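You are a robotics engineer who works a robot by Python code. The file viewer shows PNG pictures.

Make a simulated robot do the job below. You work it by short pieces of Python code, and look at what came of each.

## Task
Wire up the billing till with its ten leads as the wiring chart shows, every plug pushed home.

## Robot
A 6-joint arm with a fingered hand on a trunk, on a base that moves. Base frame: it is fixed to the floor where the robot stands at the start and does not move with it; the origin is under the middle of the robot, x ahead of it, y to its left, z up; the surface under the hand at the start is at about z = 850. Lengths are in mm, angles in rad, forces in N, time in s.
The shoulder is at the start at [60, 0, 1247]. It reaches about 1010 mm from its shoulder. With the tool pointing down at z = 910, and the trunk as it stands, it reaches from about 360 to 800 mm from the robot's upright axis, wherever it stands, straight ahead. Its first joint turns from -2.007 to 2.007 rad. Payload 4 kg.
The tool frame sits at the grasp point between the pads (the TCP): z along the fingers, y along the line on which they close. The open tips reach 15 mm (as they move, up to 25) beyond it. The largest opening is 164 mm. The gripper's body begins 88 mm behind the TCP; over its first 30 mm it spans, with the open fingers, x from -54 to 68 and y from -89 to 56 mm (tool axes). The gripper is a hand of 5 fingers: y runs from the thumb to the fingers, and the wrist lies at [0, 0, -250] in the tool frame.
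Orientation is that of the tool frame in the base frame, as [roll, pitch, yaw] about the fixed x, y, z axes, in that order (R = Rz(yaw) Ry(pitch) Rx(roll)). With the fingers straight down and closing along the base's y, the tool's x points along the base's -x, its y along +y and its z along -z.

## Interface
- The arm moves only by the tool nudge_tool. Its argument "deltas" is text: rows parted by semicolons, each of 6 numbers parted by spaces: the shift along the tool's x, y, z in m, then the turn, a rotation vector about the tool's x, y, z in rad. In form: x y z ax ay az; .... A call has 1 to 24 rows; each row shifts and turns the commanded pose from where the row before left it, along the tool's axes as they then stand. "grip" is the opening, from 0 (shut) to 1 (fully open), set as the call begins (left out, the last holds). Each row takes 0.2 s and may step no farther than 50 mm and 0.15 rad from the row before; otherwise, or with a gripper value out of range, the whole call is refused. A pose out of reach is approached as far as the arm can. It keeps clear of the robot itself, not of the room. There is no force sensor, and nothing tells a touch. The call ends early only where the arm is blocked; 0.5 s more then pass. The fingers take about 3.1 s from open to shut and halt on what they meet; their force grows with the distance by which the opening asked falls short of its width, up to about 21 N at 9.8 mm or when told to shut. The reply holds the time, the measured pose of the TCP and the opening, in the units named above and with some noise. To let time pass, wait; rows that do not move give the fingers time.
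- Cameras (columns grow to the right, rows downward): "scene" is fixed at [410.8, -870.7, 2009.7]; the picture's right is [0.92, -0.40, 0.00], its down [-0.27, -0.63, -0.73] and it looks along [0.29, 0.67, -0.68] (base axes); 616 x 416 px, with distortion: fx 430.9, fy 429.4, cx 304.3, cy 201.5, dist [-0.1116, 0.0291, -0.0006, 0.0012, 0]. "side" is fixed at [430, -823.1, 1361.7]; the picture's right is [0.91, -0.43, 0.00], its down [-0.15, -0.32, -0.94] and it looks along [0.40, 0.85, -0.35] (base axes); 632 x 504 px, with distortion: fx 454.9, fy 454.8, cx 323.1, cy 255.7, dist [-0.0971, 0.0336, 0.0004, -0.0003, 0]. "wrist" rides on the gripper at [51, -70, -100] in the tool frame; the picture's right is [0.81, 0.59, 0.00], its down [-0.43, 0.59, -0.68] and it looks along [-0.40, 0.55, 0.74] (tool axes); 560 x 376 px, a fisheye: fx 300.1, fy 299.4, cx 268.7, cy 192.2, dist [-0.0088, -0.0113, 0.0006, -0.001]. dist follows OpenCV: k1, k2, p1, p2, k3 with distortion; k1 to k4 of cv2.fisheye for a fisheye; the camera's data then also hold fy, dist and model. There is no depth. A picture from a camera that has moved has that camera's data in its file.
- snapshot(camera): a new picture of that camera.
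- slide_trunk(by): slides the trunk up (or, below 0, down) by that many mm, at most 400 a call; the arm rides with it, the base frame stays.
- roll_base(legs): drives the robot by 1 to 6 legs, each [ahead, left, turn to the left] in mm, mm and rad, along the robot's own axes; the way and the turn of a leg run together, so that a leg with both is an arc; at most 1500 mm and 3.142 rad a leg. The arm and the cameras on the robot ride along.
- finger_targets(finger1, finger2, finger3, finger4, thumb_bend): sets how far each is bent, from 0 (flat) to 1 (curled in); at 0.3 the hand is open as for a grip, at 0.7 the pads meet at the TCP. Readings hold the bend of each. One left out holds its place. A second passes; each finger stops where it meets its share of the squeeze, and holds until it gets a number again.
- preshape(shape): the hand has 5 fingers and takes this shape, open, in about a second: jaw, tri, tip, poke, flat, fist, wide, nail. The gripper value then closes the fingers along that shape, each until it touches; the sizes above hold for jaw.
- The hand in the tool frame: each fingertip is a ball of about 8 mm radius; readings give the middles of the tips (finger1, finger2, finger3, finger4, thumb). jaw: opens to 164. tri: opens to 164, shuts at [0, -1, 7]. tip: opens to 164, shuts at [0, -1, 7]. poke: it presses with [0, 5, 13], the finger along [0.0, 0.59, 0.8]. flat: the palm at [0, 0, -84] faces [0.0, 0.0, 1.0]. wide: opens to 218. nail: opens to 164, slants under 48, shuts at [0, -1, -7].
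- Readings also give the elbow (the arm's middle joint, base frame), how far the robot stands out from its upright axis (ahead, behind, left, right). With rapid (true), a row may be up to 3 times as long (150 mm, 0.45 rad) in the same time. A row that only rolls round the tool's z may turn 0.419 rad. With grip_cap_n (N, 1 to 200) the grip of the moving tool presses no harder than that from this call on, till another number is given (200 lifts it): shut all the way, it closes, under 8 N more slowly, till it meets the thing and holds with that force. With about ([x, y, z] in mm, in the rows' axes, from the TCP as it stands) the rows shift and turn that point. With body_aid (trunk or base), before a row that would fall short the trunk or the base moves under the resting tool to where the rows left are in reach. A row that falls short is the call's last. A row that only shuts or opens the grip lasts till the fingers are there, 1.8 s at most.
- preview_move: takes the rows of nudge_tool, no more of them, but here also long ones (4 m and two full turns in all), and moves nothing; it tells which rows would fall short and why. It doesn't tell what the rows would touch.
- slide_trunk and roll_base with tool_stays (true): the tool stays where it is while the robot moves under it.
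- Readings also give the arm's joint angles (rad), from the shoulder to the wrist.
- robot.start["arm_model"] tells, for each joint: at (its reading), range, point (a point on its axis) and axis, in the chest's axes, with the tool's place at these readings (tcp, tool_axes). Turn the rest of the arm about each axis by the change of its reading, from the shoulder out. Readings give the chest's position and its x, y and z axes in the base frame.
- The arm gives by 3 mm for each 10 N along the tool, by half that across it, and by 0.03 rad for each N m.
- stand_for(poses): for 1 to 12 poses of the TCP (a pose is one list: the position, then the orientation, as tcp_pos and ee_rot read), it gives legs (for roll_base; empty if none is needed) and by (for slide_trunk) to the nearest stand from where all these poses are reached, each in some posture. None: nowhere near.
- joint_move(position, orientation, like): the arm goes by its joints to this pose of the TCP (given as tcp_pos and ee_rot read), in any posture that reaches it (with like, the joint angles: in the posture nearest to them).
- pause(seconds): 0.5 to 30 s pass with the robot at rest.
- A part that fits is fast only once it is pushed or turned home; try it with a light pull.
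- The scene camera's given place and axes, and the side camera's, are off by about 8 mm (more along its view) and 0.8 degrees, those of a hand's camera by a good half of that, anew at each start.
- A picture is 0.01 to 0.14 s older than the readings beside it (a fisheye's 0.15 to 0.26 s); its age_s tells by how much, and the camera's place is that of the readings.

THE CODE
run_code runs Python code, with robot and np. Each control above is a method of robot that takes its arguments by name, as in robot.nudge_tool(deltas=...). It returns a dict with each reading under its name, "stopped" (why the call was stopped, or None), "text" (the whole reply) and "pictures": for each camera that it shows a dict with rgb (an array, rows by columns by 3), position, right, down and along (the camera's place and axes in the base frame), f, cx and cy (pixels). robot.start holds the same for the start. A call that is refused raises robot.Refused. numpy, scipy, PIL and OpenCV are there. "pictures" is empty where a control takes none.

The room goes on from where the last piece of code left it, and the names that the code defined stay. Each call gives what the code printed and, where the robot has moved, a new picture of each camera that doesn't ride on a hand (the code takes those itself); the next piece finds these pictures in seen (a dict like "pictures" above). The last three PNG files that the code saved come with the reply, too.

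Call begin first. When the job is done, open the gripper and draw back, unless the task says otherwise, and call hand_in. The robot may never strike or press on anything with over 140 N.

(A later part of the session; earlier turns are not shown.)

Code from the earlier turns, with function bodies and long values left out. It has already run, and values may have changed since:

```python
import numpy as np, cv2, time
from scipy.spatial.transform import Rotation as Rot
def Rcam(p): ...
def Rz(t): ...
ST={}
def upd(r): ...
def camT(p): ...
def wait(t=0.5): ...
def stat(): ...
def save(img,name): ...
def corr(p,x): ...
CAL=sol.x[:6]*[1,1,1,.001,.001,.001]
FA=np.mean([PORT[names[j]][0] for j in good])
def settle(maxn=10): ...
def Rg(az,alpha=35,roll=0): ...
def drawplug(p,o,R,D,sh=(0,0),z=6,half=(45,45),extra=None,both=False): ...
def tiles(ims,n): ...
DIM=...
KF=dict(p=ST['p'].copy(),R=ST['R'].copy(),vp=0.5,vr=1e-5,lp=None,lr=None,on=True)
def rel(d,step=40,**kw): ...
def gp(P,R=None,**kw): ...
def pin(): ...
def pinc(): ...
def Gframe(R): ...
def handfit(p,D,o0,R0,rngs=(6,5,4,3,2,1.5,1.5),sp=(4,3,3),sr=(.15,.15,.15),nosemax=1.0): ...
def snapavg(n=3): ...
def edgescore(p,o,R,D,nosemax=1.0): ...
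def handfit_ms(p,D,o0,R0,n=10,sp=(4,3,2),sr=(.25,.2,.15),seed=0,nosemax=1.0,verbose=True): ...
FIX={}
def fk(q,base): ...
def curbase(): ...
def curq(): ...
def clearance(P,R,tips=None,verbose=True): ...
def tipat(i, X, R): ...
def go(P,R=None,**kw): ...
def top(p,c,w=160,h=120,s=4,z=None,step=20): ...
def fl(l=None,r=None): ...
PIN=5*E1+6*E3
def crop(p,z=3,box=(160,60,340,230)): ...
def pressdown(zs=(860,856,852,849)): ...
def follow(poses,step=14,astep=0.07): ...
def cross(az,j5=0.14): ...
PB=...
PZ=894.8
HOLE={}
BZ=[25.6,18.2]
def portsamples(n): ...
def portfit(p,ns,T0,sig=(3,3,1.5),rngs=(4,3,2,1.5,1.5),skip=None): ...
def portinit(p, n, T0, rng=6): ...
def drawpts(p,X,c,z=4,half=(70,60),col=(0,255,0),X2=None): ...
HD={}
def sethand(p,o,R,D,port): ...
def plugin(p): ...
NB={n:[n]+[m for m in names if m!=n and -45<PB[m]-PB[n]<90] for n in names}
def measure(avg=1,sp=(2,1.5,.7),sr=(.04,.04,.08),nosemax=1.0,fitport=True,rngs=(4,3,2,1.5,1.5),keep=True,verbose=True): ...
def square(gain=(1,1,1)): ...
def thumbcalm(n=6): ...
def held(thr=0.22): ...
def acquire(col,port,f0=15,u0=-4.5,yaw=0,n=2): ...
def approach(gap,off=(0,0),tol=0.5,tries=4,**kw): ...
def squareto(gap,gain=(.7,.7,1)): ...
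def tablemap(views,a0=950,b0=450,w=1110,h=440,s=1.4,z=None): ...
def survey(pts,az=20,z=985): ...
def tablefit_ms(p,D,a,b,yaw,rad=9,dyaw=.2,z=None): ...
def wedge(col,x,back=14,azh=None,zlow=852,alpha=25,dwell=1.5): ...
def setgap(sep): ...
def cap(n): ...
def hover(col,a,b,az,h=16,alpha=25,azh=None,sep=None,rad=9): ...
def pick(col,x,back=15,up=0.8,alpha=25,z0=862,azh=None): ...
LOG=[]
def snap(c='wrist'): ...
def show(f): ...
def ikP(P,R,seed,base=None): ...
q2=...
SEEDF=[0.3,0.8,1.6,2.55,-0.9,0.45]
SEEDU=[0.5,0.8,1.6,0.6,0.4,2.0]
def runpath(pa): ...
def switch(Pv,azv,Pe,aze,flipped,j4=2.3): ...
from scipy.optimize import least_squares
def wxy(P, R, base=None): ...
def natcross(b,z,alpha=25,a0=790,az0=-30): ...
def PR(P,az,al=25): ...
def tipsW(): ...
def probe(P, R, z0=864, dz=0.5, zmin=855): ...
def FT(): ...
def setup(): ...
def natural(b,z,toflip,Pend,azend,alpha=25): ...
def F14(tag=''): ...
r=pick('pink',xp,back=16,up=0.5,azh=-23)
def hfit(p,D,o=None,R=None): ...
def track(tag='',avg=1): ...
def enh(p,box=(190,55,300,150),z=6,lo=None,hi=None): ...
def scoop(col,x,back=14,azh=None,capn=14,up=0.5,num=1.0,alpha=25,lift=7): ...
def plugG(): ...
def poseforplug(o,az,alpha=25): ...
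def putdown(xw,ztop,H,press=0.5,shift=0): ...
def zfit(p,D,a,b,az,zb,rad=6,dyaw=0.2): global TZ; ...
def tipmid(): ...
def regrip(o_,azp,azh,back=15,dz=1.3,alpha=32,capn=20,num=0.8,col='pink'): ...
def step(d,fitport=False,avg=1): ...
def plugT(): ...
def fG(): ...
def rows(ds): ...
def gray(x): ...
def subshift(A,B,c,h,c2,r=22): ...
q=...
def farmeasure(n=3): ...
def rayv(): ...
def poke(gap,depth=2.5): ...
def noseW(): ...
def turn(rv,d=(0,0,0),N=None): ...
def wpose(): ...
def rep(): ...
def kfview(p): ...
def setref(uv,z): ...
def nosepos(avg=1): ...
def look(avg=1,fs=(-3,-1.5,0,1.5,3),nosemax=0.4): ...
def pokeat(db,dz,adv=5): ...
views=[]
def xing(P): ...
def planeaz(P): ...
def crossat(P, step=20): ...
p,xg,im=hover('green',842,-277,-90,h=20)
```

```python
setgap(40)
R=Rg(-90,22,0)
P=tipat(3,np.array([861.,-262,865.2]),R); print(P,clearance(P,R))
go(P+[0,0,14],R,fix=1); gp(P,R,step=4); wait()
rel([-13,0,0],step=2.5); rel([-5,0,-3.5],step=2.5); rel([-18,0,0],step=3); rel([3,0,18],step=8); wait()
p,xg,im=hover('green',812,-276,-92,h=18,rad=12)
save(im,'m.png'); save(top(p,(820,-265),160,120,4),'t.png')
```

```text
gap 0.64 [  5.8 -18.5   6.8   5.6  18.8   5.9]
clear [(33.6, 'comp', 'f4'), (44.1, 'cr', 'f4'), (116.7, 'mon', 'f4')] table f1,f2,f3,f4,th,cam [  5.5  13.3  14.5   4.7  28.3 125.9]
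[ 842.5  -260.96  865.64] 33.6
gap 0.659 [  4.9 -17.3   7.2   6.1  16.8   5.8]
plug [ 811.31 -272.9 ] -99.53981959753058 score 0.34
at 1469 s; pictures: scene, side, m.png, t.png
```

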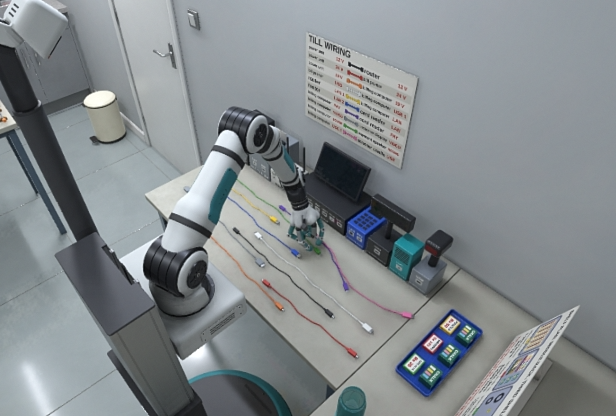

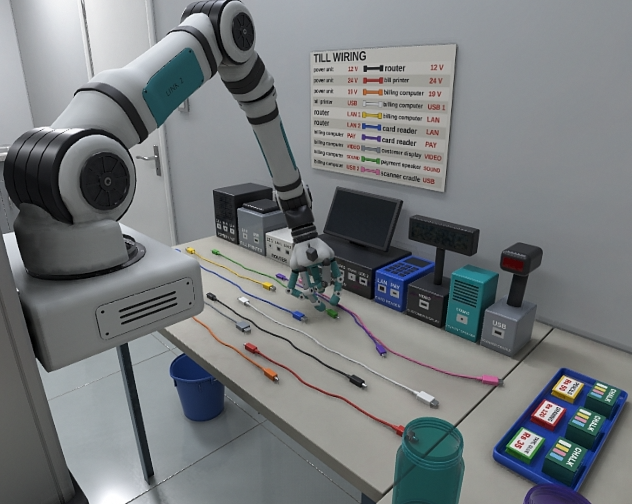

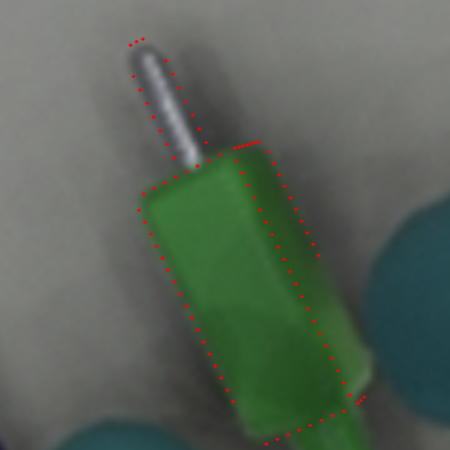

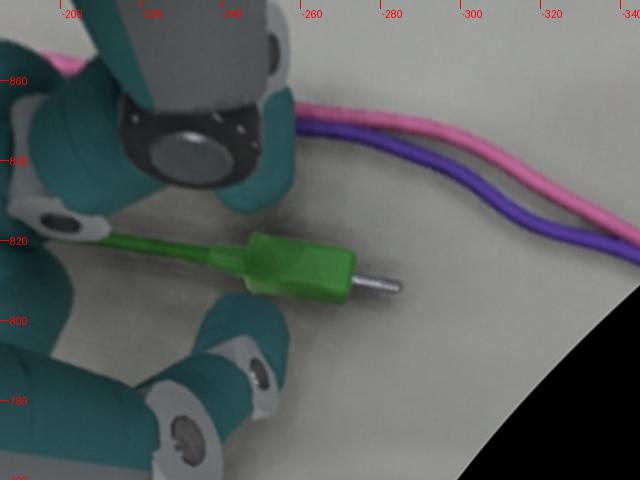

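```python
xg[2]=np.radians(-98)
def scoop(col,x,back=14,azh=None,capn=14,up=0.5,num=1.0,alpha=25,lift=7):
    r=pick(col,x,back=back,up=up,azh=azh,alpha=alpha)
    cap(4); fl(0.72,0.72); settle(); F14('light')
    cap(capn); fl(num,num); settle(); F14('curl')
    rel([0,0,lift],step=4); wait(); F14('lift'); pc=snapavg(2)
    G=Gframe(pc['Rt']); az=x[2]
    o0=pc['tcp']+pc['Rt']@PIN+Rz(az)@np.array([back-2,0,DIM[col][2]/2-8.5])
    o,R=handfit_ms(pc,DIM[col],o0,Rz(az),n=8,sp=(3,3,1.2),sr=(0.06,0.05,0.12))[:2]
    sethand(pc,o,R,DIM[col],None); im=drawplug(pc,o,R,DIM[col],z=5,half=(50,50)); HD.update(p=pc,o=o,R=R,im=im)
    print(pin(),fG()); held(0.15)
    return im
im2=scoop('green',xg,back=19,azh=-99,alpha=28,capn=20,num=0.9)
save(im2,'m.png'); stat()
```

```text
touch at 860.0 read 861.6 [ 1.3  0.7 -0.5  0.   0.   0. ]
[  6.4 -17.9   7.4   6.2  17.4   6.6]
front centre rel pinch (f,l,u) [19.9   1.77 -5.07] roll,pitch(down+),yaw [-0.13  2.94 -0.35]
light t1480.8 [-12.9  -4.4   7.5] [17.4 -4.9  7.4] 0.67 0.65
curl t1483.0 [-11.2  -2.2   5.9] [12.  -2.8  3.5] 0.7 0.69
lift t1484.2 [-11.2  -2.2   5.9] [12.  -2.8  3.5] 0.7 0.69
0.43 front centre rel pinch (f,l,u) [17.11 -0.5  -4.63] roll,pitch(down+),yaw [-2.84  5.45  1.48]
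0.43 front centre rel pinch (f,l,u) [17.11 -0.5  -4.62] roll,pitch(down+),yaw [-2.84  5.44  1.48]
0.42 front centre rel pinch (f,l,u) [17.11 -0.51 -4.62] roll,pitch(down+),yaw [-2.77  5.44  1.49]
[ 813.9  -254.73  867.84] (array([17.09,  1.27, -5.74]), array([-3. ,  5.4,  1.4]))
t 1484.7 p [ 815.05 -247.59  870.8 ] z [-0.07 -0.46 -0.88] y [ 0.14  0.87 -0.47] q [-0.309, 0.986, 0.0, 1.6, 2.578, -0.88, 2.501] base [ 242.02 -313.26    0.03] chest 1254.4
at 1485 s; pictures: scene, side, m.png
```

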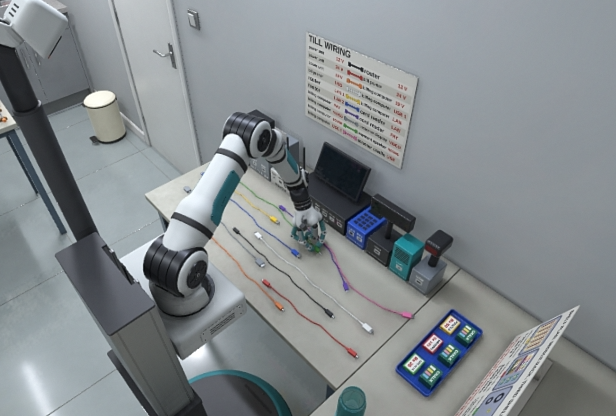

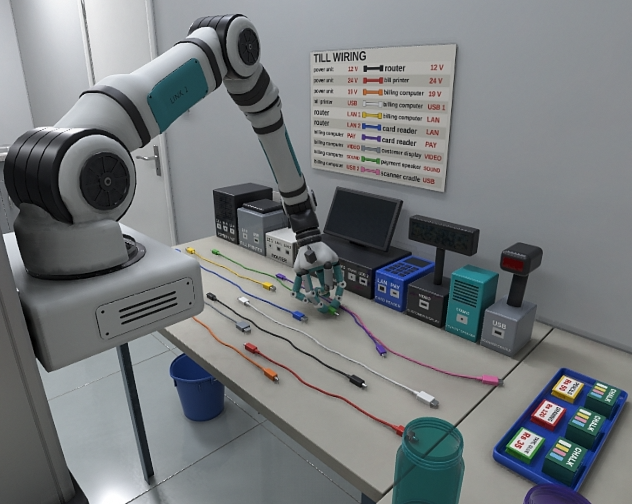

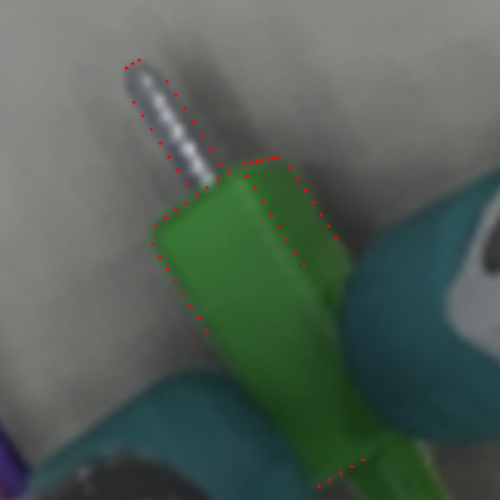

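```python
ims=[]
follow([PR((812,-262,890),-95,28),PR((810,-380,905),-70,26),PR((815,-470,908),-40,23)],step=14,astep=0.07); wait(); print(look(),HD['score'])
crossat(np.array([820,-490,908.]),step=12)
go(np.array([880.,-521,899]),Rg(-1.5,31,0),step=10,astep=0.06); wait()
HD['port']='sSND'; HD['T']=np.array([-2.,1,-0.3])
def refit(n=6,avg=3):
    p=snapavg(avg); o0,R0=plugin(p)
    o,R=handfit_ms(p,HD['D'],o0,R0,n=n,sp=(2,2,1.5),sr=(0.08,0.06,0.08),verbose=False)[:2]; sethand(p,o,R,HD['D'],HD['port']); print(fG(),'score %.2f'%edgescore(p,o,R,HD['D']))
refit(); print(HOLE['sSND'],BZ['sSND'] if isinstance(BZ,dict) else BZ,NB['sSND'])
e=farmeasure(); stat(); F14()
save(drawplug(HD['p'],HD['o'],HD['R'],HD['D'],z=4,half=(70,70),extra=portsamples('sSND')[:,:3]+HD['T']),'m.png'); save(HD['p']['rgb'],'w.png')
```

```text
(array([17.17,  1.29, -5.86]), array([-2.6,  6.1,  0.9])) 0.651963376265099
cross at [ 820. -490.  908.] az -18.6 alpha 22.4
[0.4  0.69 2.05 1.41 0.11 1.47]
(array([17.3 ,  1.67, -6.98]), array([-9.7,  6.3, -0.1])) score 0.59
(4.8, None) [25.6, 18.2] ['sSND']
nose-port [-21.52   1.    -0.8 ] ray-err 0.68 rpy [-10.2  -0.3  -1.9] moved [ 0.1  0.1 -0.2] T [-2.8  1.4 -0.4] res 0.22
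t 1499.2 p [ 872.67 -519.84  900.8 ] z [ 0.51 -0.02 -0.86] y [-0.86  0.03 -0.51] q [0.447, 0.813, 0.0, 1.906, 1.972, 0.216, 0.82] base [ 242.02 -313.26    0.03] chest 1253.8
 t1499.2 [-11.2  -2.2   5.9] [12.  -2.8  3.5] 0.69 0.69
at 1499 s; pictures: scene, side, m.png, w.png
```

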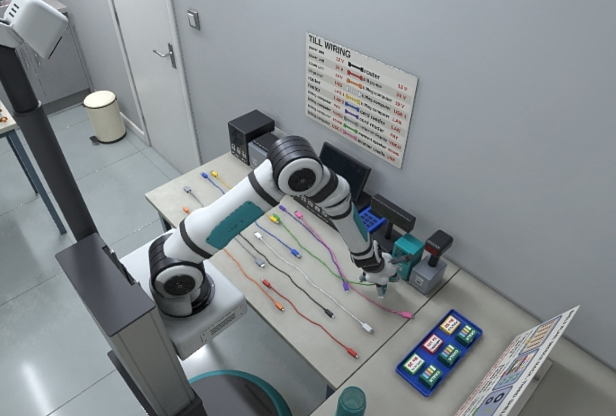

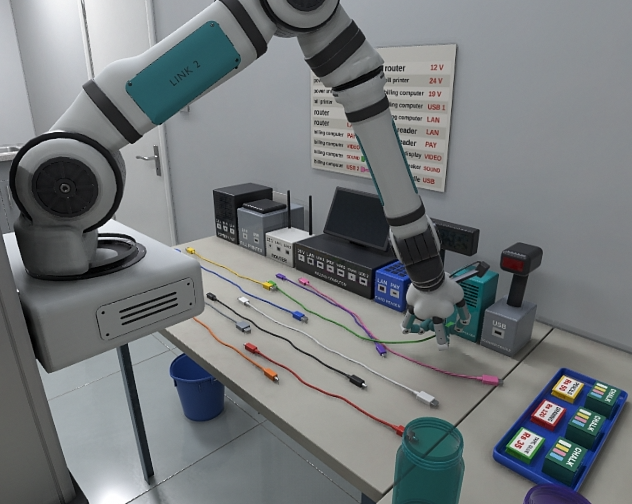

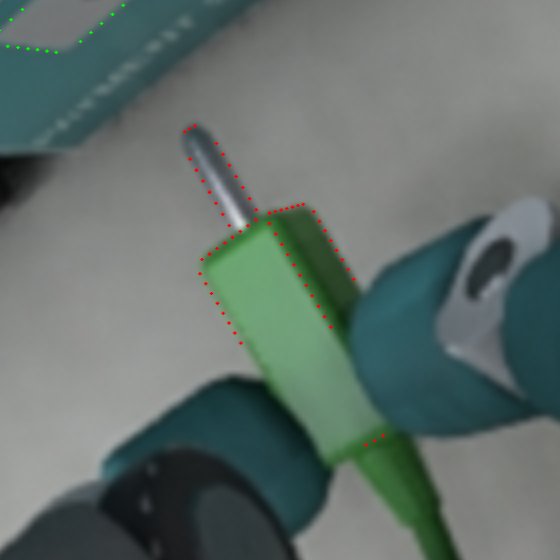

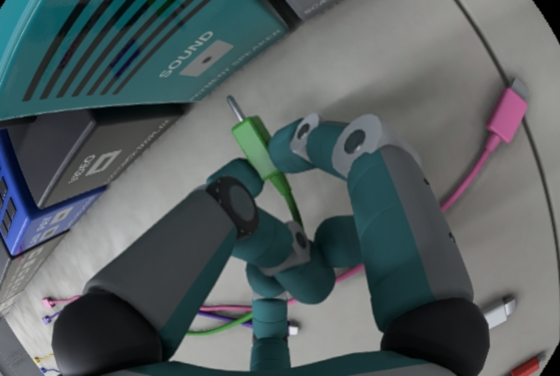

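```python
def dm(z=4,half=(55,55),dy=20):
    p=HD['p']; X=portsamples(HD['port'])[:,:3]+HD['T']
    im=drawplug(p,HD['o'],HD['R'],HD['D'],z=z,half=half,extra=X); return im
turn([0,0,1.9],[2,-0.8,0.8]); wait(); e=farmeasure()
rel([5,-e[1],-e[2]],step=3); wait(); e=farmeasure(); ray=rayv(); print(ray)
ims=[]
rel([-e[0]-6,-e[1],-e[2]],step=3); wait(); measure(avg=2); e=HD['err']; print(clearance(pinc()+[20,0,0],KF['R']))
ims.append(enh(HD['p'],box=(185,45,275,135),z=6))
rel([-e[0]-2,-0.7*e[1],-0.7*e[2]],step=2); wait(); measure(avg=3); e=HD['err']
ims.append(enh(HD['p'],box=(185,45,275,135),z=6))
save(tiles(ims,2),'e.png'); save(HD['im'],'m.png')
```

```text
nose-port [-19.5   0.2  -0.4] ray-err 0.03 rpy [-10.5  -0.4   0.2] moved [ 0.1  0.1 -0.2] T [-3.4  0.6 -0.4] res 0.20
nose-port [-14.55  -0.21   0.99] ray-err 0.20 rpy [-10.6   0.3  -0.2] moved [-0.   0.  -0.1] T [-3.6  1.6 -0.4] res 0.20
[-0.28 -0.38  1.  ]
nose-port [-6.36  0.6  -1.49] ray-err -0.01 rpy [-10.3   0.7  -0.6] moved [-0.  -0.  -0.2] T [-3.1  1.  -0.3] res 0.15
clear [(9.9, 'schead', 'cam'), (15.9, 'spk', 'f4'), (22.2, 'sc', 'f1')] table f1,f2,f3,f4,th,cam [ 38.7  38.4  39.5  36.4  55.9 160.4]
9.9
nose-port [-2.    0.49  0.36] ray-err 0.64 rpy [-10.7   1.    0.1] moved [ 0.1  0.2 -0.2] T [-2.9  0.2 -0.3] res 0.10
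at 1510 s; pictures: scene, side, e.png, m.png
```

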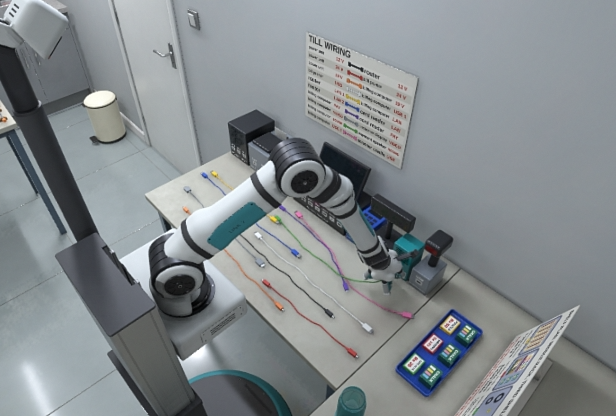

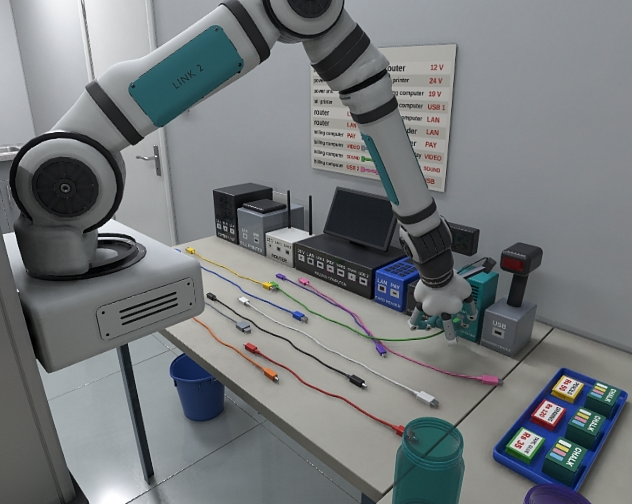

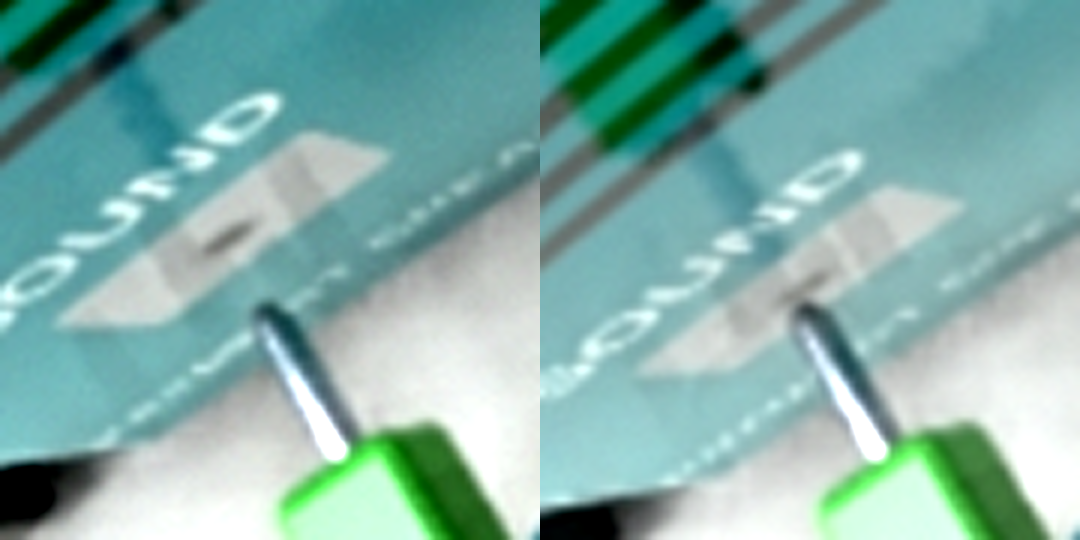

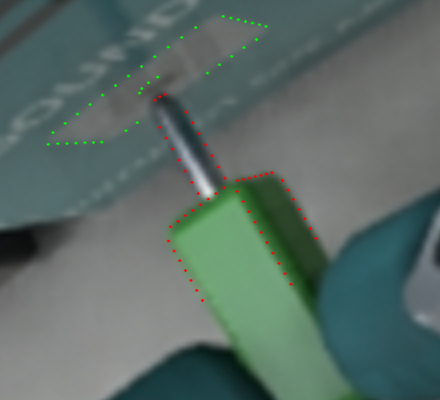

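```python
KF['on']=False
def look2(avg=2,box=(185,45,285,145),z=5):
    look(avg); ims.pop(); p=HD['p']
    N=HD['o']+HD['R'][:,0]*HD['D'][3]
    skip=lambda X: np.linalg.norm(np.cross(X-N,(N-p['position'])/np.linalg.norm(N-p['position'])),axis=1)<5
    T=portinit(p,HD['port'],HD['T'],rng=3)
    try: T=portfit(p,[HD['port']],T,sig=(1.5,1.5,0.05),skip=skip); T=T[0] if isinstance(T,tuple) else T
    except Exception as ex: print('pf',ex)
    C=np.array([FA,PB[HD['port']],PZ])+T; e=N-C; r=p['position']-N; r/=r[2]
    ea=e-r*e[2]; ims.append(enh(p,box=box,z=z))
    print('apparent nose-port a %.2f b %.2f | z by reading %.1f cmd %.1f |'%(ea[0],ea[1],e[2],noseW()[2]-PZ),fG(),'sc %.2f'%HD['score'])
    return ea
ims=[]
ea=look2(); f0=fG()[0][0]
rel([2.2,-ea[1],0],step=1.2); wait(); ea=look2()
rel([1.5,0,0],step=1.2); wait(); ea=look2()
save(tiles(ims,3),'e.png')
```

```text
apparent nose-port a -2.03 b 0.55 | z by reading 0.1 cmd -1.8 | (array([17.34,  1.95, -8.07]), array([-11. ,   7.3,  -0.7])) sc 0.60
apparent nose-port a -0.18 b -0.25 | z by reading -0.1 cmd -2.0 | (array([16.98,  2.14, -8.17]), array([-11.1,   7.2,  -0.2])) sc 0.63
apparent nose-port a 0.59 b -0.93 | z by reading -0.9 cmd -2.2 | (array([16.43,  1.99, -8.24]), array([-11.1,   7.8,  -0.4])) sc 0.57
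at 1514 s; pictures: scene, side, e.png
```

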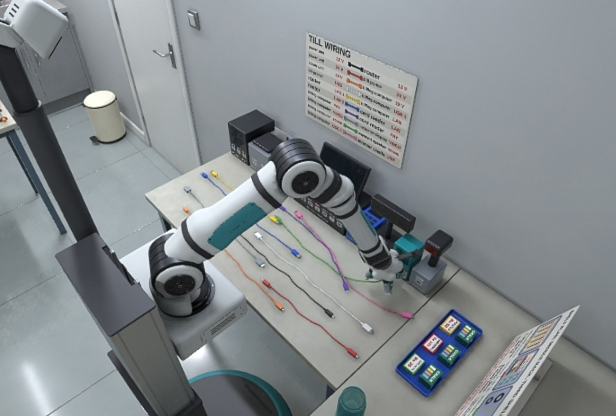

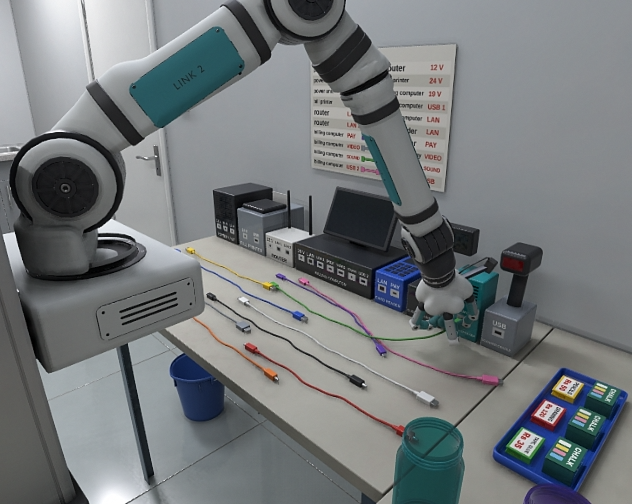

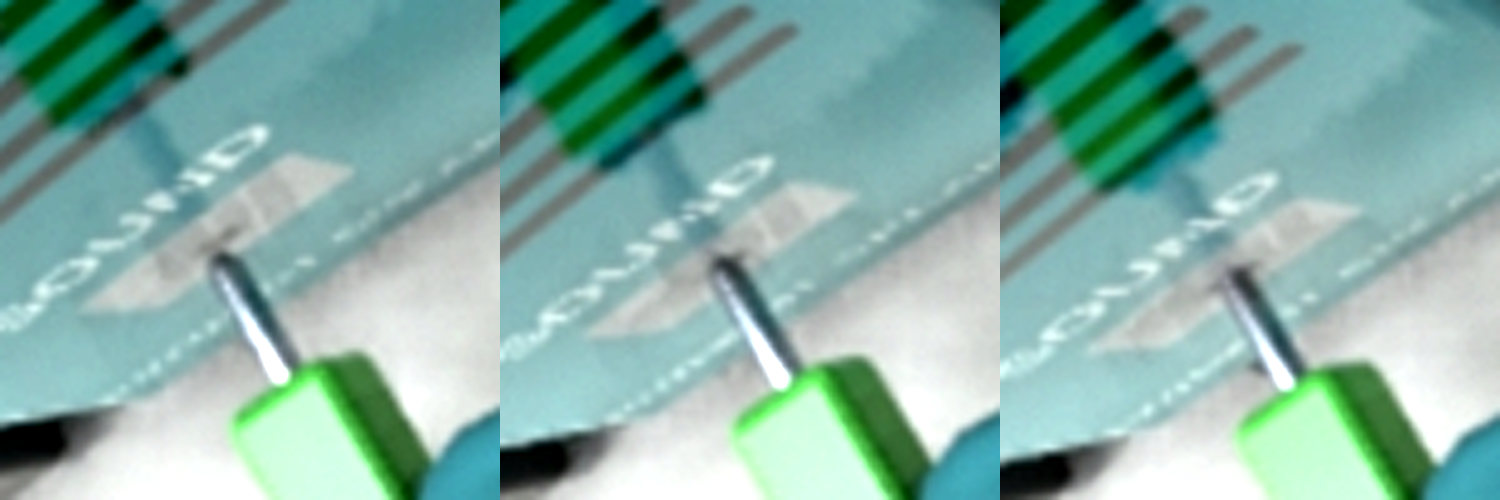

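```python
ims=[]
for k in range(4):
    rel([1.5,0.3 if k==0 else 0,0],step=1.5); wait(); ea=look2(); F14('   '); print('    lag',(pinc()-pin()).round(1))
    if f0-fG()[0][0]>3.5: break
save(tiles(ims,4),'e.png')
```

```text
apparent nose-port a 1.57 b -0.43 | z by reading -1.8 cmd -2.5 | (array([16.34,  2.14, -8.35]), array([-10.8,   8.2,  -0.4])) sc 0.54
    t1516.0 [-11.1  -1.6   5.1] [12.5 -1.9  3.7] 0.7 0.7
    lag [ 1.   0.9 -0.5]
apparent nose-port a 2.43 b -0.49 | z by reading -1.8 cmd -2.7 | (array([15.8 ,  2.41, -8.38]), array([-10.6,   8.6,   0.6])) sc 0.52
    t1518.1 [-11.1  -1.6   5.1] [12.5 -1.9  3.7] 0.7 0.7
    lag [ 0.3  1.  -0.6]
apparent nose-port a 3.03 b -0.45 | z by reading -1.3 cmd -2.8 | (array([15.16,  2.26, -8.42]), array([-10.7,   8.9,   0.9])) sc 0.57
    t1519.7 [-11.    0.4   4. ] [12.5 -1.9  3.7] 0.7 0.7
    lag [ 0.1 -0.  -2.3]
apparent nose-port a 3.80 b -0.15 | z by reading -1.1 cmd -3.1 | (array([14.4 ,  2.26, -8.48]), array([-10.9,   9.4,   1.2])) sc 0.59
    t1521.1 [-11.    0.4   4. ] [12.4 -1.2  4. ] 0.7 0.7
    lag [ 1.   0.8 -1.7]
at 1521 s; pictures: scene, side, e.png
```

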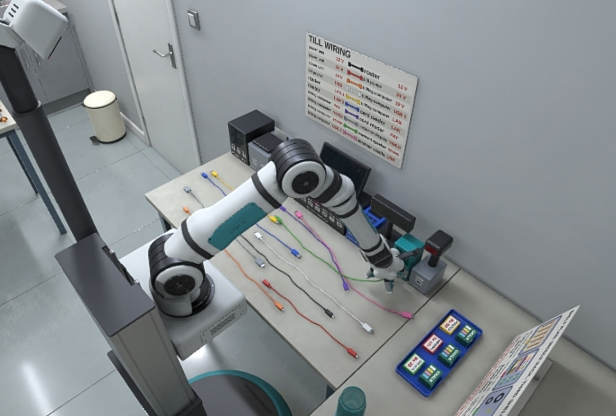

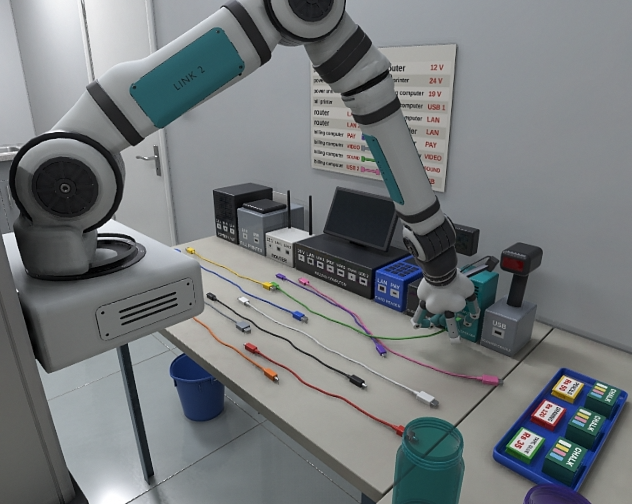

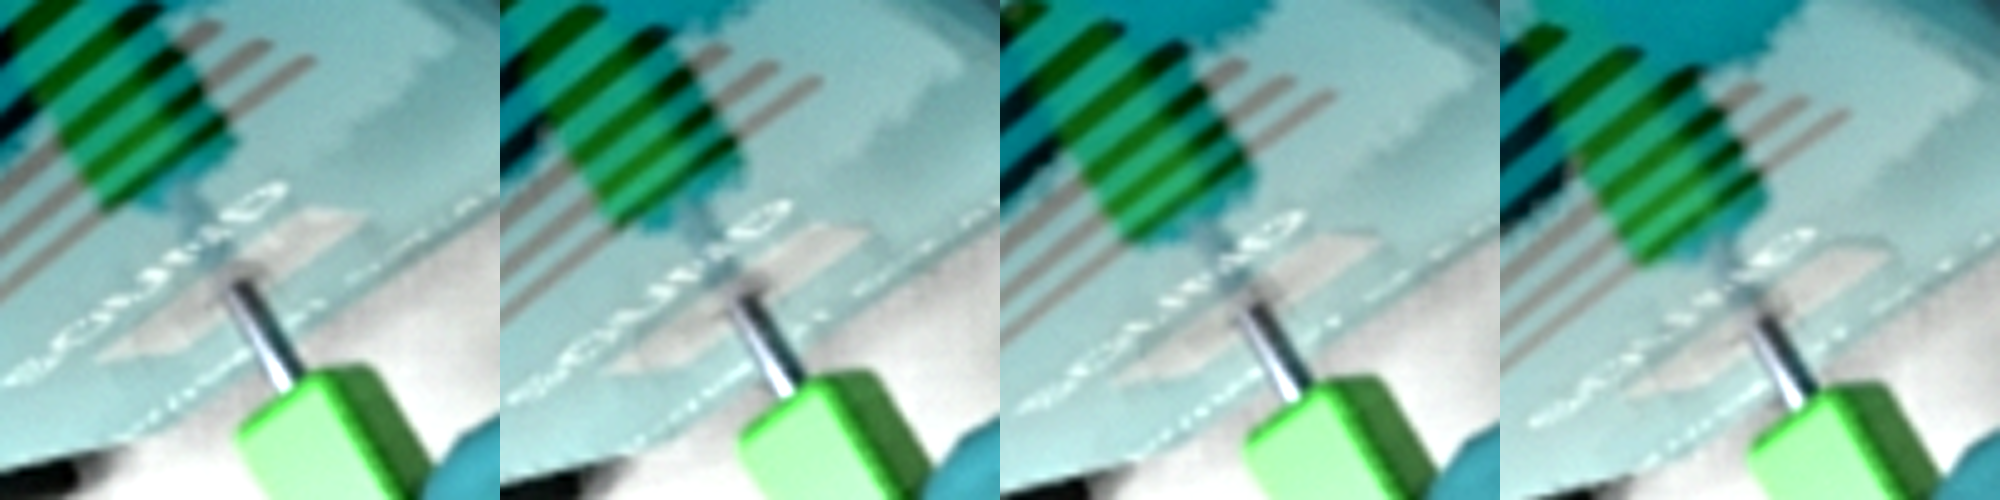

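```python
ims=[]
for d in ([0,0,-1.2],[0,0.8,-1.2],[1.5,0,0],[1.5,0,0]):
    rel(d,step=1.5); wait(); ea=look2(box=(185,55,285,155)); F14('   '); print('    lag',(pinc()-pin()).round(1),wpose())
    if f0-fG()[0][0]>4.5: break
save(tiles(ims,4),'e.png')
```

```text
apparent nose-port a 3.63 b -0.46 | z by reading -2.1 cmd -4.5 | (array([14.36,  2.46, -8.57]), array([-10.9,   9.7,   0.9])) sc 0.55
    t1522.6 [-11.    0.4   4. ] [12.4 -1.2  4. ] 0.7 0.7
    lag [-0.3  1.6 -2.1] [-11.    3.8   1.4]
apparent nose-port a 3.49 b -0.35 | z by reading -2.1 cmd -5.6 | (array([14.38,  2.1 , -8.59]), array([-11.4,   9.3,   0.3])) sc 0.63
    t1524.1 [-11.    0.4   4. ] [11.5 -0.3  3.4] 0.7 0.7
    lag [ 0.4  0.2 -1.2] [-11.4   3.3   0.8]
apparent nose-port a 5.97 b 1.28 | z by reading -4.2 cmd -5.7 | (array([14.98,  2.32, -8.76]), array([-11.4,   9.2,   0.7])) sc 0.62
    t1525.8 [-11.    0.4   4. ] [11.5 -0.3  3.4] 0.7 0.7
    lag [ 0.7  0.3 -2.3] [-11.5   3.3   1.1]
apparent nose-port a 6.54 b 0.15 | z by reading -3.3 cmd -5.5 | (array([14.55,  2.35, -8.74]), array([-11.6,   8.7,   0.4])) sc 0.63
    t1527.2 [-11.    0.4   4. ] [11.5 -0.3  3.4] 0.7 0.7
    lag [ 1.1  0.5 -1.8] [-11.6   2.7   0.8]
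at 1527 s; pictures: scene, side, e.png
```

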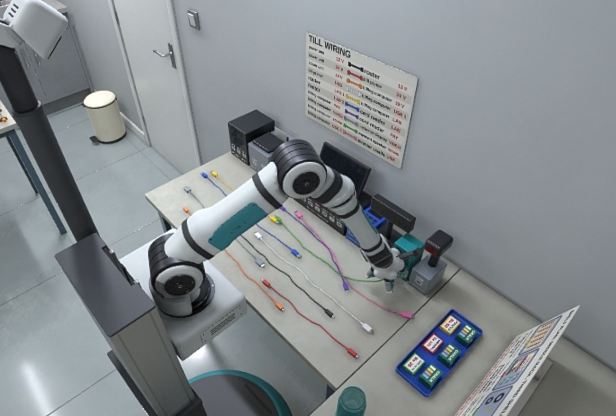

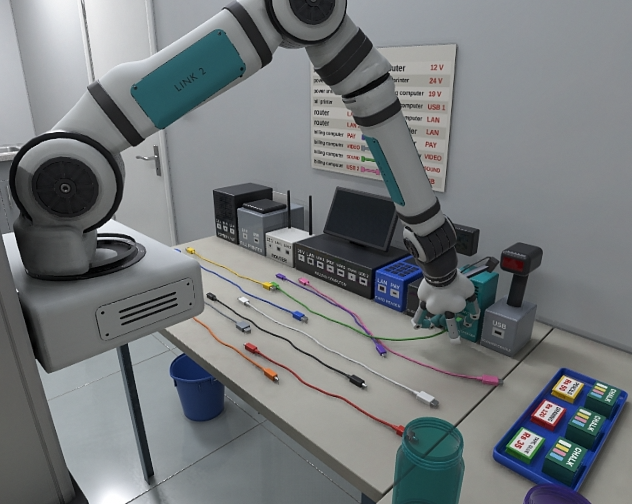

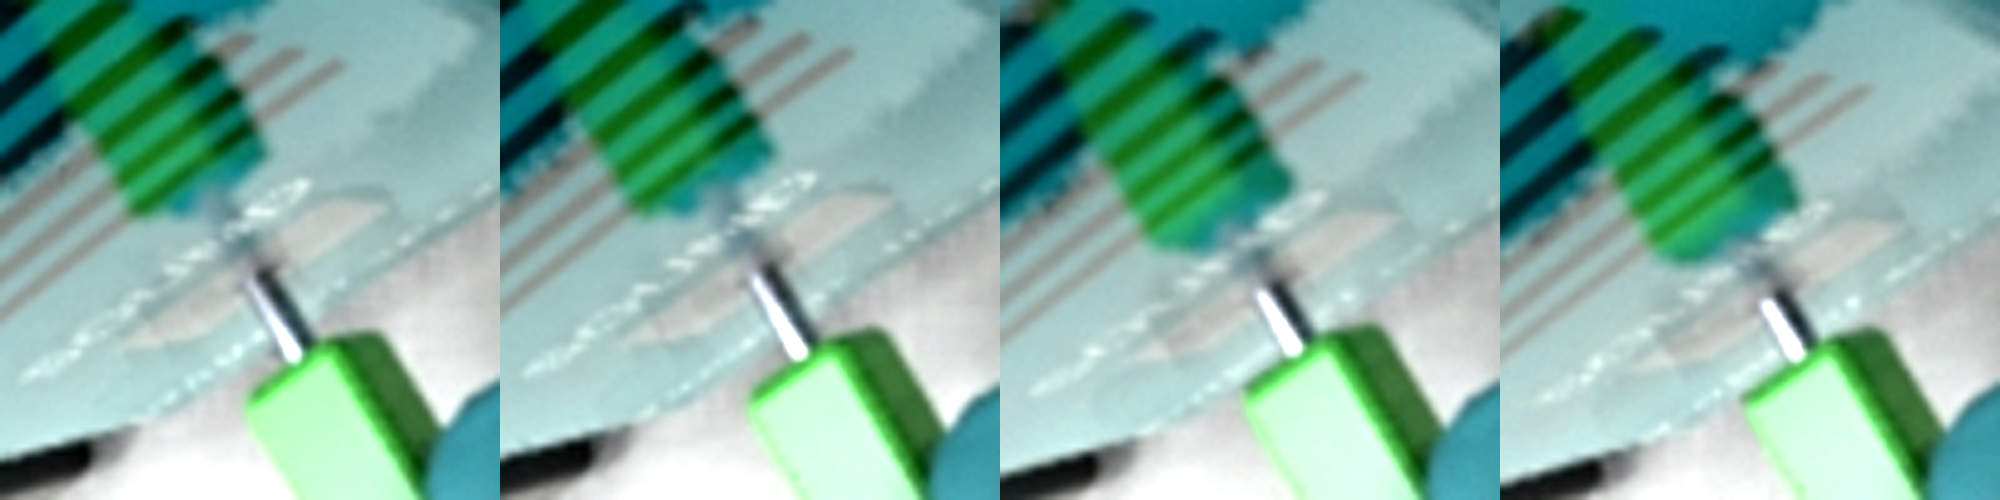

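```python
ims=[]
for k,d in enumerate(([2,0,-0.7],[2,0,0],[2,0,0],[2,0,0],[1.5,0,0],[1.5,0,0])):
    rel(d,step=1.5); wait(); ea=look2(box=(185,65,285,165),z=4); F14('   '); print('    lag',(pinc()-pin()).round(1),wpose(),'front a %.1f'%HD['o'][0])
    if f0-fG()[0][0]>5.0: break
save(tiles(ims,3),'e.png')
```

```text
apparent nose-port a 11.38 b -2.53 | z by reading -3.4 cmd -6.3 | (array([13.61,  2.42, -8.78]), array([-11.9,   8.3,   0.1])) sc 0.62
    t1529.1 [-11.4   1.6   3.9] [12.   0.5  3. ] 0.7 0.7
    lag [ 2.1  0.  -2. ] [-11.8   2.3   0.5] front a 927.7
apparent nose-port a 11.74 b -2.63 | z by reading -4.4 cmd -6.3 | (array([10.75,  2.54, -8.48]), array([-11.8,   8.3,  -0.9])) sc 0.50
    t1530.9 [-11.    0.5   4.3] [10.6 -0.7  2.8] 0.7 0.71
    lag [ 0.7 -0.7 -0.4] [-11.7   2.3  -0.5] front a 928.1
at 1531 s; pictures: scene, side, e.png
```

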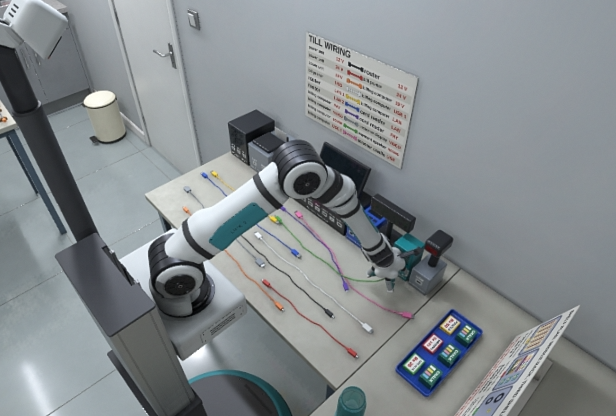

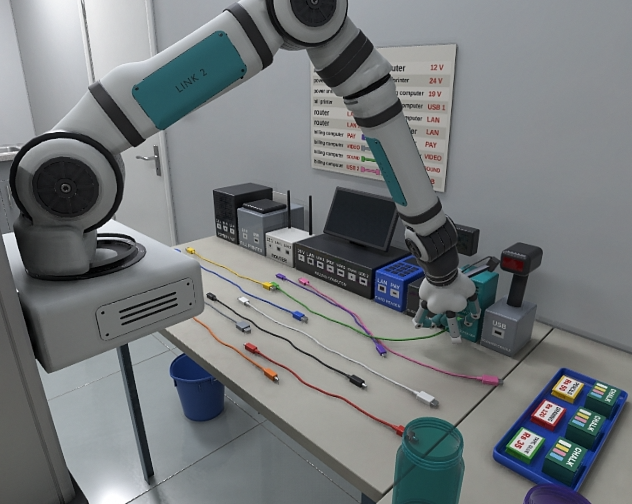

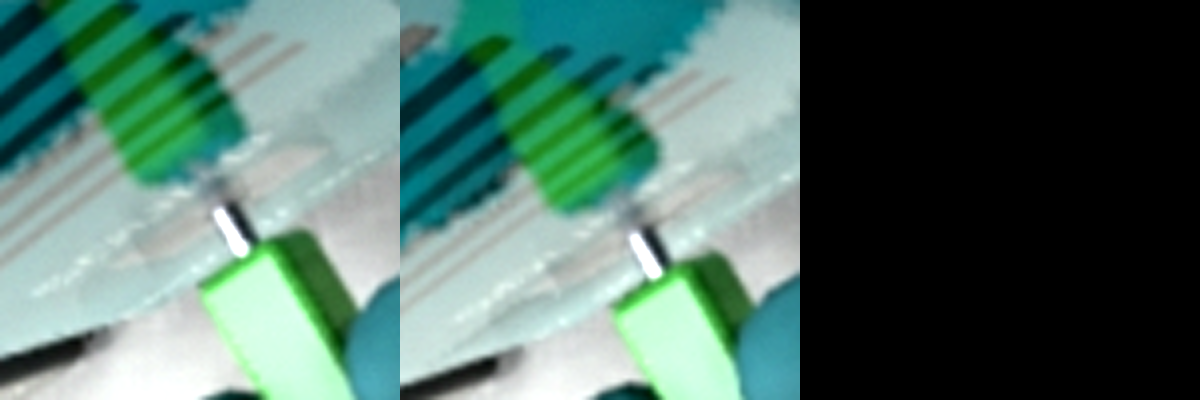

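```python
ims=[]
rel([-4.5,0,0.8],step=1.5); wait(); look2(box=(185,65,285,165),z=4); F14()
setgap(33); wait(); 
p=snapavg(3); save(crop(p,4,(170,60,320,220)),'c.png'); print(look(2),HD['score'],HD['o'],wpose()); F14(); print(tipsW(),pin(),pinc())
```

```text
apparent nose-port a 12.50 b -1.40 | z by reading -4.4 cmd -5.8 | (array([14.03,  2.78, -9.06]), array([-11.8,   8.5,  -1.1])) sc 0.59
 t1533.4 [-11.   -1.7   4.7] [11.2 -2.5  3.3] 0.7 0.7
gap 0.656 [  5.4 -17.9   6.4   5.7  16.5   6.6]
(array([14.72,  2.64, -9.08]), array([-11.9,   8.4,  -0.3])) 0.5582369910447106 [ 928.99 -518.77  891.27] [-11.8   2.4   0.1]
 t1537.8 [-17.9  -5.4   6.4] [16.5 -5.7  6.6] 0.65 0.65
[[ 912.15 -505.95  898.98]
 [ 912.84 -540.35  898.97]] [ 911.77 -523.86  899.12] [ 912.23 -522.57  897.19]
at 1538 s; pictures: scene, side, c.png
```

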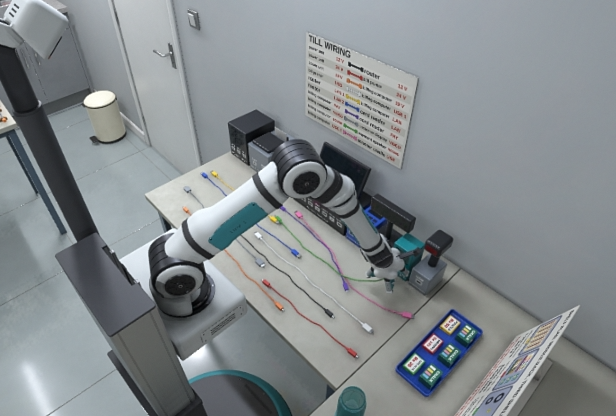

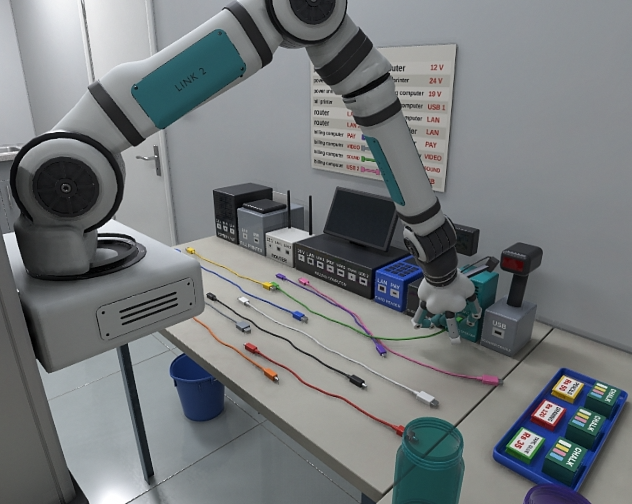

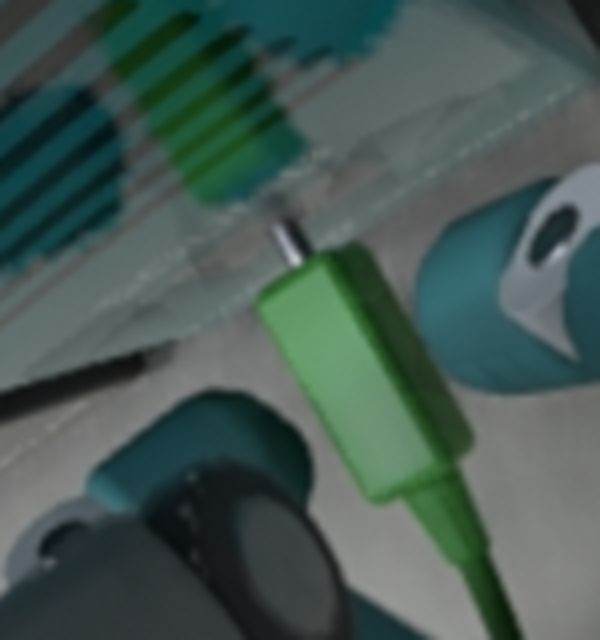

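```python
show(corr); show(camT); print(CAL,FIX)
W=[q for q in LOG if q['model']=='fisheye'] if 'model' in LOG[-1] else LOG
A=np.array([q['Rt'].T@(q['position']-q['tcp']) for q in W if q['rgb'].shape[0]==376]); print(len(A),A.mean(0),A.std(0),np.median(A,0))
r=robot.snapshot(camera='wrist'); q=r['pictures']['wrist']; Rb=Rot.from_euler('xyz',r['ee_rot']).as_matrix()
print(Rb.T@(np.array(q['position'])-np.array(r['tcp_pos'])), (Rb.T@np.array([q['right'],q['down'],q['along']]).T).round(4))
upd(r); q2=corr(camT(q),CAL) if corr.__code__.co_argcount==2 else None
print(ST['R'].T@(q2['position']-ST['p']), ST['R'].T@Rcam(q2))
```

```text
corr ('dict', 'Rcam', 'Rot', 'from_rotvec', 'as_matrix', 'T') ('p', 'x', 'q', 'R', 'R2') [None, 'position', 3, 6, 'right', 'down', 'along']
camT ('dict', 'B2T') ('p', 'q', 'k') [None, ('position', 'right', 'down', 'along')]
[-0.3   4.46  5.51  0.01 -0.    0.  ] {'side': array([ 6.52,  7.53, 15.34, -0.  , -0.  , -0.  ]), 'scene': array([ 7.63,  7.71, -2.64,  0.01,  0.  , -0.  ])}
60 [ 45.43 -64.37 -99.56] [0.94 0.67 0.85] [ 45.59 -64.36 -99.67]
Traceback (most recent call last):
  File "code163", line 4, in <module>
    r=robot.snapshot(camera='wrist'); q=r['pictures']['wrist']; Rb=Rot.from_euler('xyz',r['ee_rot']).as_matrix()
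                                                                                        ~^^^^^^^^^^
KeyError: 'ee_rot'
at 1538 s; pictures: none, as the robot has not moved
```

```python
CM=np.array([45.4,-64.4,-99.6])
def shiftray(dz):
    # move the in-hand estimate along the line of sight
    p=HD['p']; o,R=plugin(p); r=p['position']-o; r/=r[2]; sethand(p,o+r*dz,R,HD['D'],HD['port'])
def look(avg=1,fs=(-3,-1.5,0,1.5,3),nosemax=0.4,keepu=True,box=(190,60,320,170),z=3):
    p=snapavg(avg) if avg>1 else snap(); o0,R0=plugin(p); best=None
    for df in fs:
        o,R=handfit(p,HD['D'],o0+R0[:,0]*df,R0,rngs=(3,2,1.5,1.5),sp=(2,1.5,0.03 if keepu else 0.5),sr=(0.03,0.02,0.06),nosemax=nosemax)[:2]
        sc=edgescore(p,o,R,HD['D'])
        if best is None or sc>best[0]: best=(sc,o,R)
    sc,o,R=best; sethand(p,o,R,HD['D'],HD['port']); HD.update(p=p,o=o,R=R,score=sc)
    ims.append(enh(p,box=box,z=z)); return fG()
shiftray(4.5); print(look(),HD['score'])
rel([-7,0,-2.6],step=2); rel([2,0,0]); wait()
p=HD['p']; sethand(p,HD['o']+[5,0,2.6],HD['R'],HD['D'],HD['port']); ims=[]; print(look(),HD['score'])
cap(4); fl(0.72,0.72); settle(); F14('light'); print(look())
cap(200); fl(0.8,0.8); settle(); F14('sq'); print(look())
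fl(0.8,0.8); settle(); F14('sq2'); print(look())
save(tiles([crop(q,2) for q in LOG[-4:]],4),'c.png')
```

```text
(array([14.79,  1.46, -4.16]), array([-11.1,   7.8,  -0.8])) 0.4847620197491415
(array([20.51,  1.63, -2.21]), array([-11.8,   7. ,   0.1])) 0.4576444063243144
light t1543.5 [-13.   -3.9   7.7] [13.  -4.5  8.2] 0.67 0.67
(array([20.73,  1.6 , -2.23]), array([-11. ,   6.9,  -0.2]))
sq t1546.1 [-11.7  -4.3   7.4] [11.3 -3.   7.3] 0.67 0.68
(array([19.86,  1.56, -2.12]), array([-10.3,   6.7,  -0.7]))
sq2 t1547.9 [-12.1  -3.3   7. ] [11.8 -1.9  7.3] 0.68 0.68
(array([19.38,  1.69, -2.08]), array([-9.5,  6.8, -0.7]))
at 1548 s; pictures: scene, side, c.png
```

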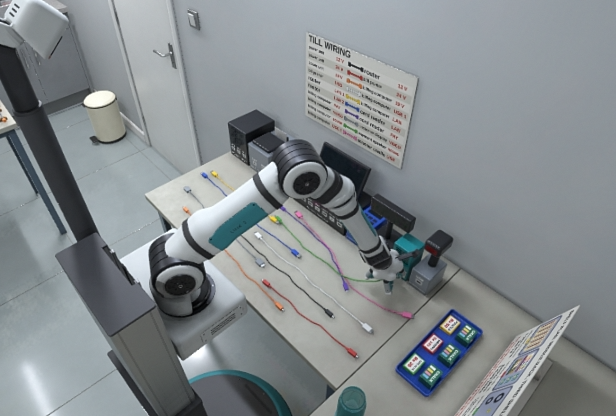

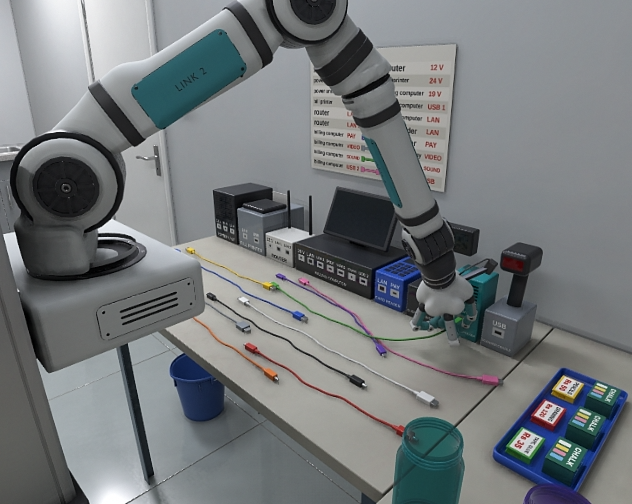

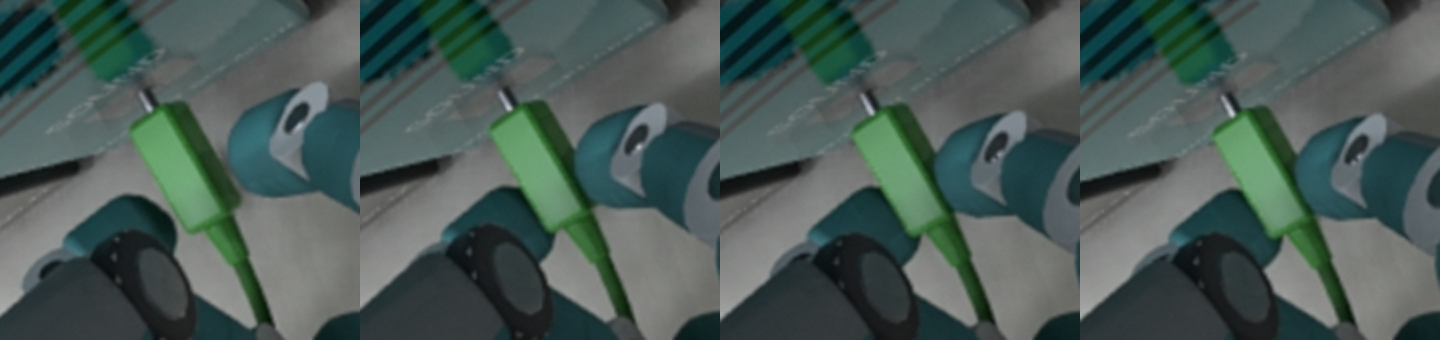

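```python
fl(0.8,0.8); settle(); F14('sq3'); print(look())
ims=[]; f0=fG()[0][0]; cum=0
for k in range(9):
    rel([1.5,0,0],step=1.5); cum+=1.5; wait(); g=look(box=(185,60,295,170)); F14('   ')
    print('cmd %.1f back %.2f  rest %.2f'%(cum,f0-g[0][0],cum-(f0-g[0][0])),g,'lag',(pinc()-pin()).round(1))
    if f0-g[0][0]>7: break
save(tiles(ims,5),'e.png')
```

```text
sq3 t1549.8 [-12.1  -3.3   7. ] [11.8 -1.9  7.3] 0.68 0.68
(array([19.38,  1.64, -2.08]), array([-9.1,  6.8, -0.9]))
    t1550.8 [-12.1  -3.3   7. ] [11.8 -1.9  7.3] 0.68 0.68
cmd 1.5 back 0.65  rest 0.85 (array([18.73,  1.38, -1.96]), array([-9.1,  6.7, -1.3])) lag [ 0.   0.  -2.4]
    t1551.8 [-12.   -1.7   6.2] [11.2 -0.2  7.9] 0.68 0.68
cmd 3.0 back 1.73  rest 1.27 (array([17.65,  1.38, -1.83]), array([-8.9,  6.8, -1.2])) lag [ 1.2 -0.9 -1.4]
    t1552.9 [-12.4  -0.9   6.7] [11.7 -0.9  7.4] 0.68 0.69
cmd 4.5 back 2.80  rest 1.70 (array([16.58,  1.61, -1.73]), array([-8.6,  6.5, -0.6])) lag [ 1.6  1.  -1.9]
    t1554.1 [-12.7   0.1   5.9] [10.4  1.2  5.8] 0.69 0.69
cmd 6.0 back 3.88  rest 2.12 (array([15.5 ,  1.65, -1.62]), array([-8.5,  6.2, -0.5])) lag [ 1.9  0.7 -1. ]
    t1555.0 [-11.8   1.    5.9] [10.4  1.2  5.8] 0.69 0.69
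cmd 7.5 back 4.62  rest 2.88 (array([14.76,  1.49, -1.51]), array([-8.6,  5.8, -0.6])) lag [ 1.  -0.4 -0.2]
    t1555.9 [-11.8   1.    5.9] [11.9  1.4  6.3] 0.69 0.69
cmd 9.0 back 5.27  rest 3.73 (array([14.11,  1.39, -1.43]), array([-8.4,  5.3, -0.9])) lag [ 2.8  0.8 -0.4]
    t1556.9 [-10.9   2.    5.9] [11.   3.   5.6] 0.69 0.69
cmd 10.5 back 6.26  rest 4.24 (array([13.12,  1.24, -1.32]), array([-8.1,  4.7, -1.2])) lag [ 3.1 -0.3 -1.3]
    t1557.9 [-10.9   2.    5.9] [11.   3.   5.6] 0.7 0.69
cmd 12.0 back 7.15  rest 4.85 (array([12.23,  1.13, -1.23]), array([-7.9,  4.3, -1.6])) lag [ 4.3 -0.8 -0.9]
at 1558 s; pictures: scene, side, e.png
```

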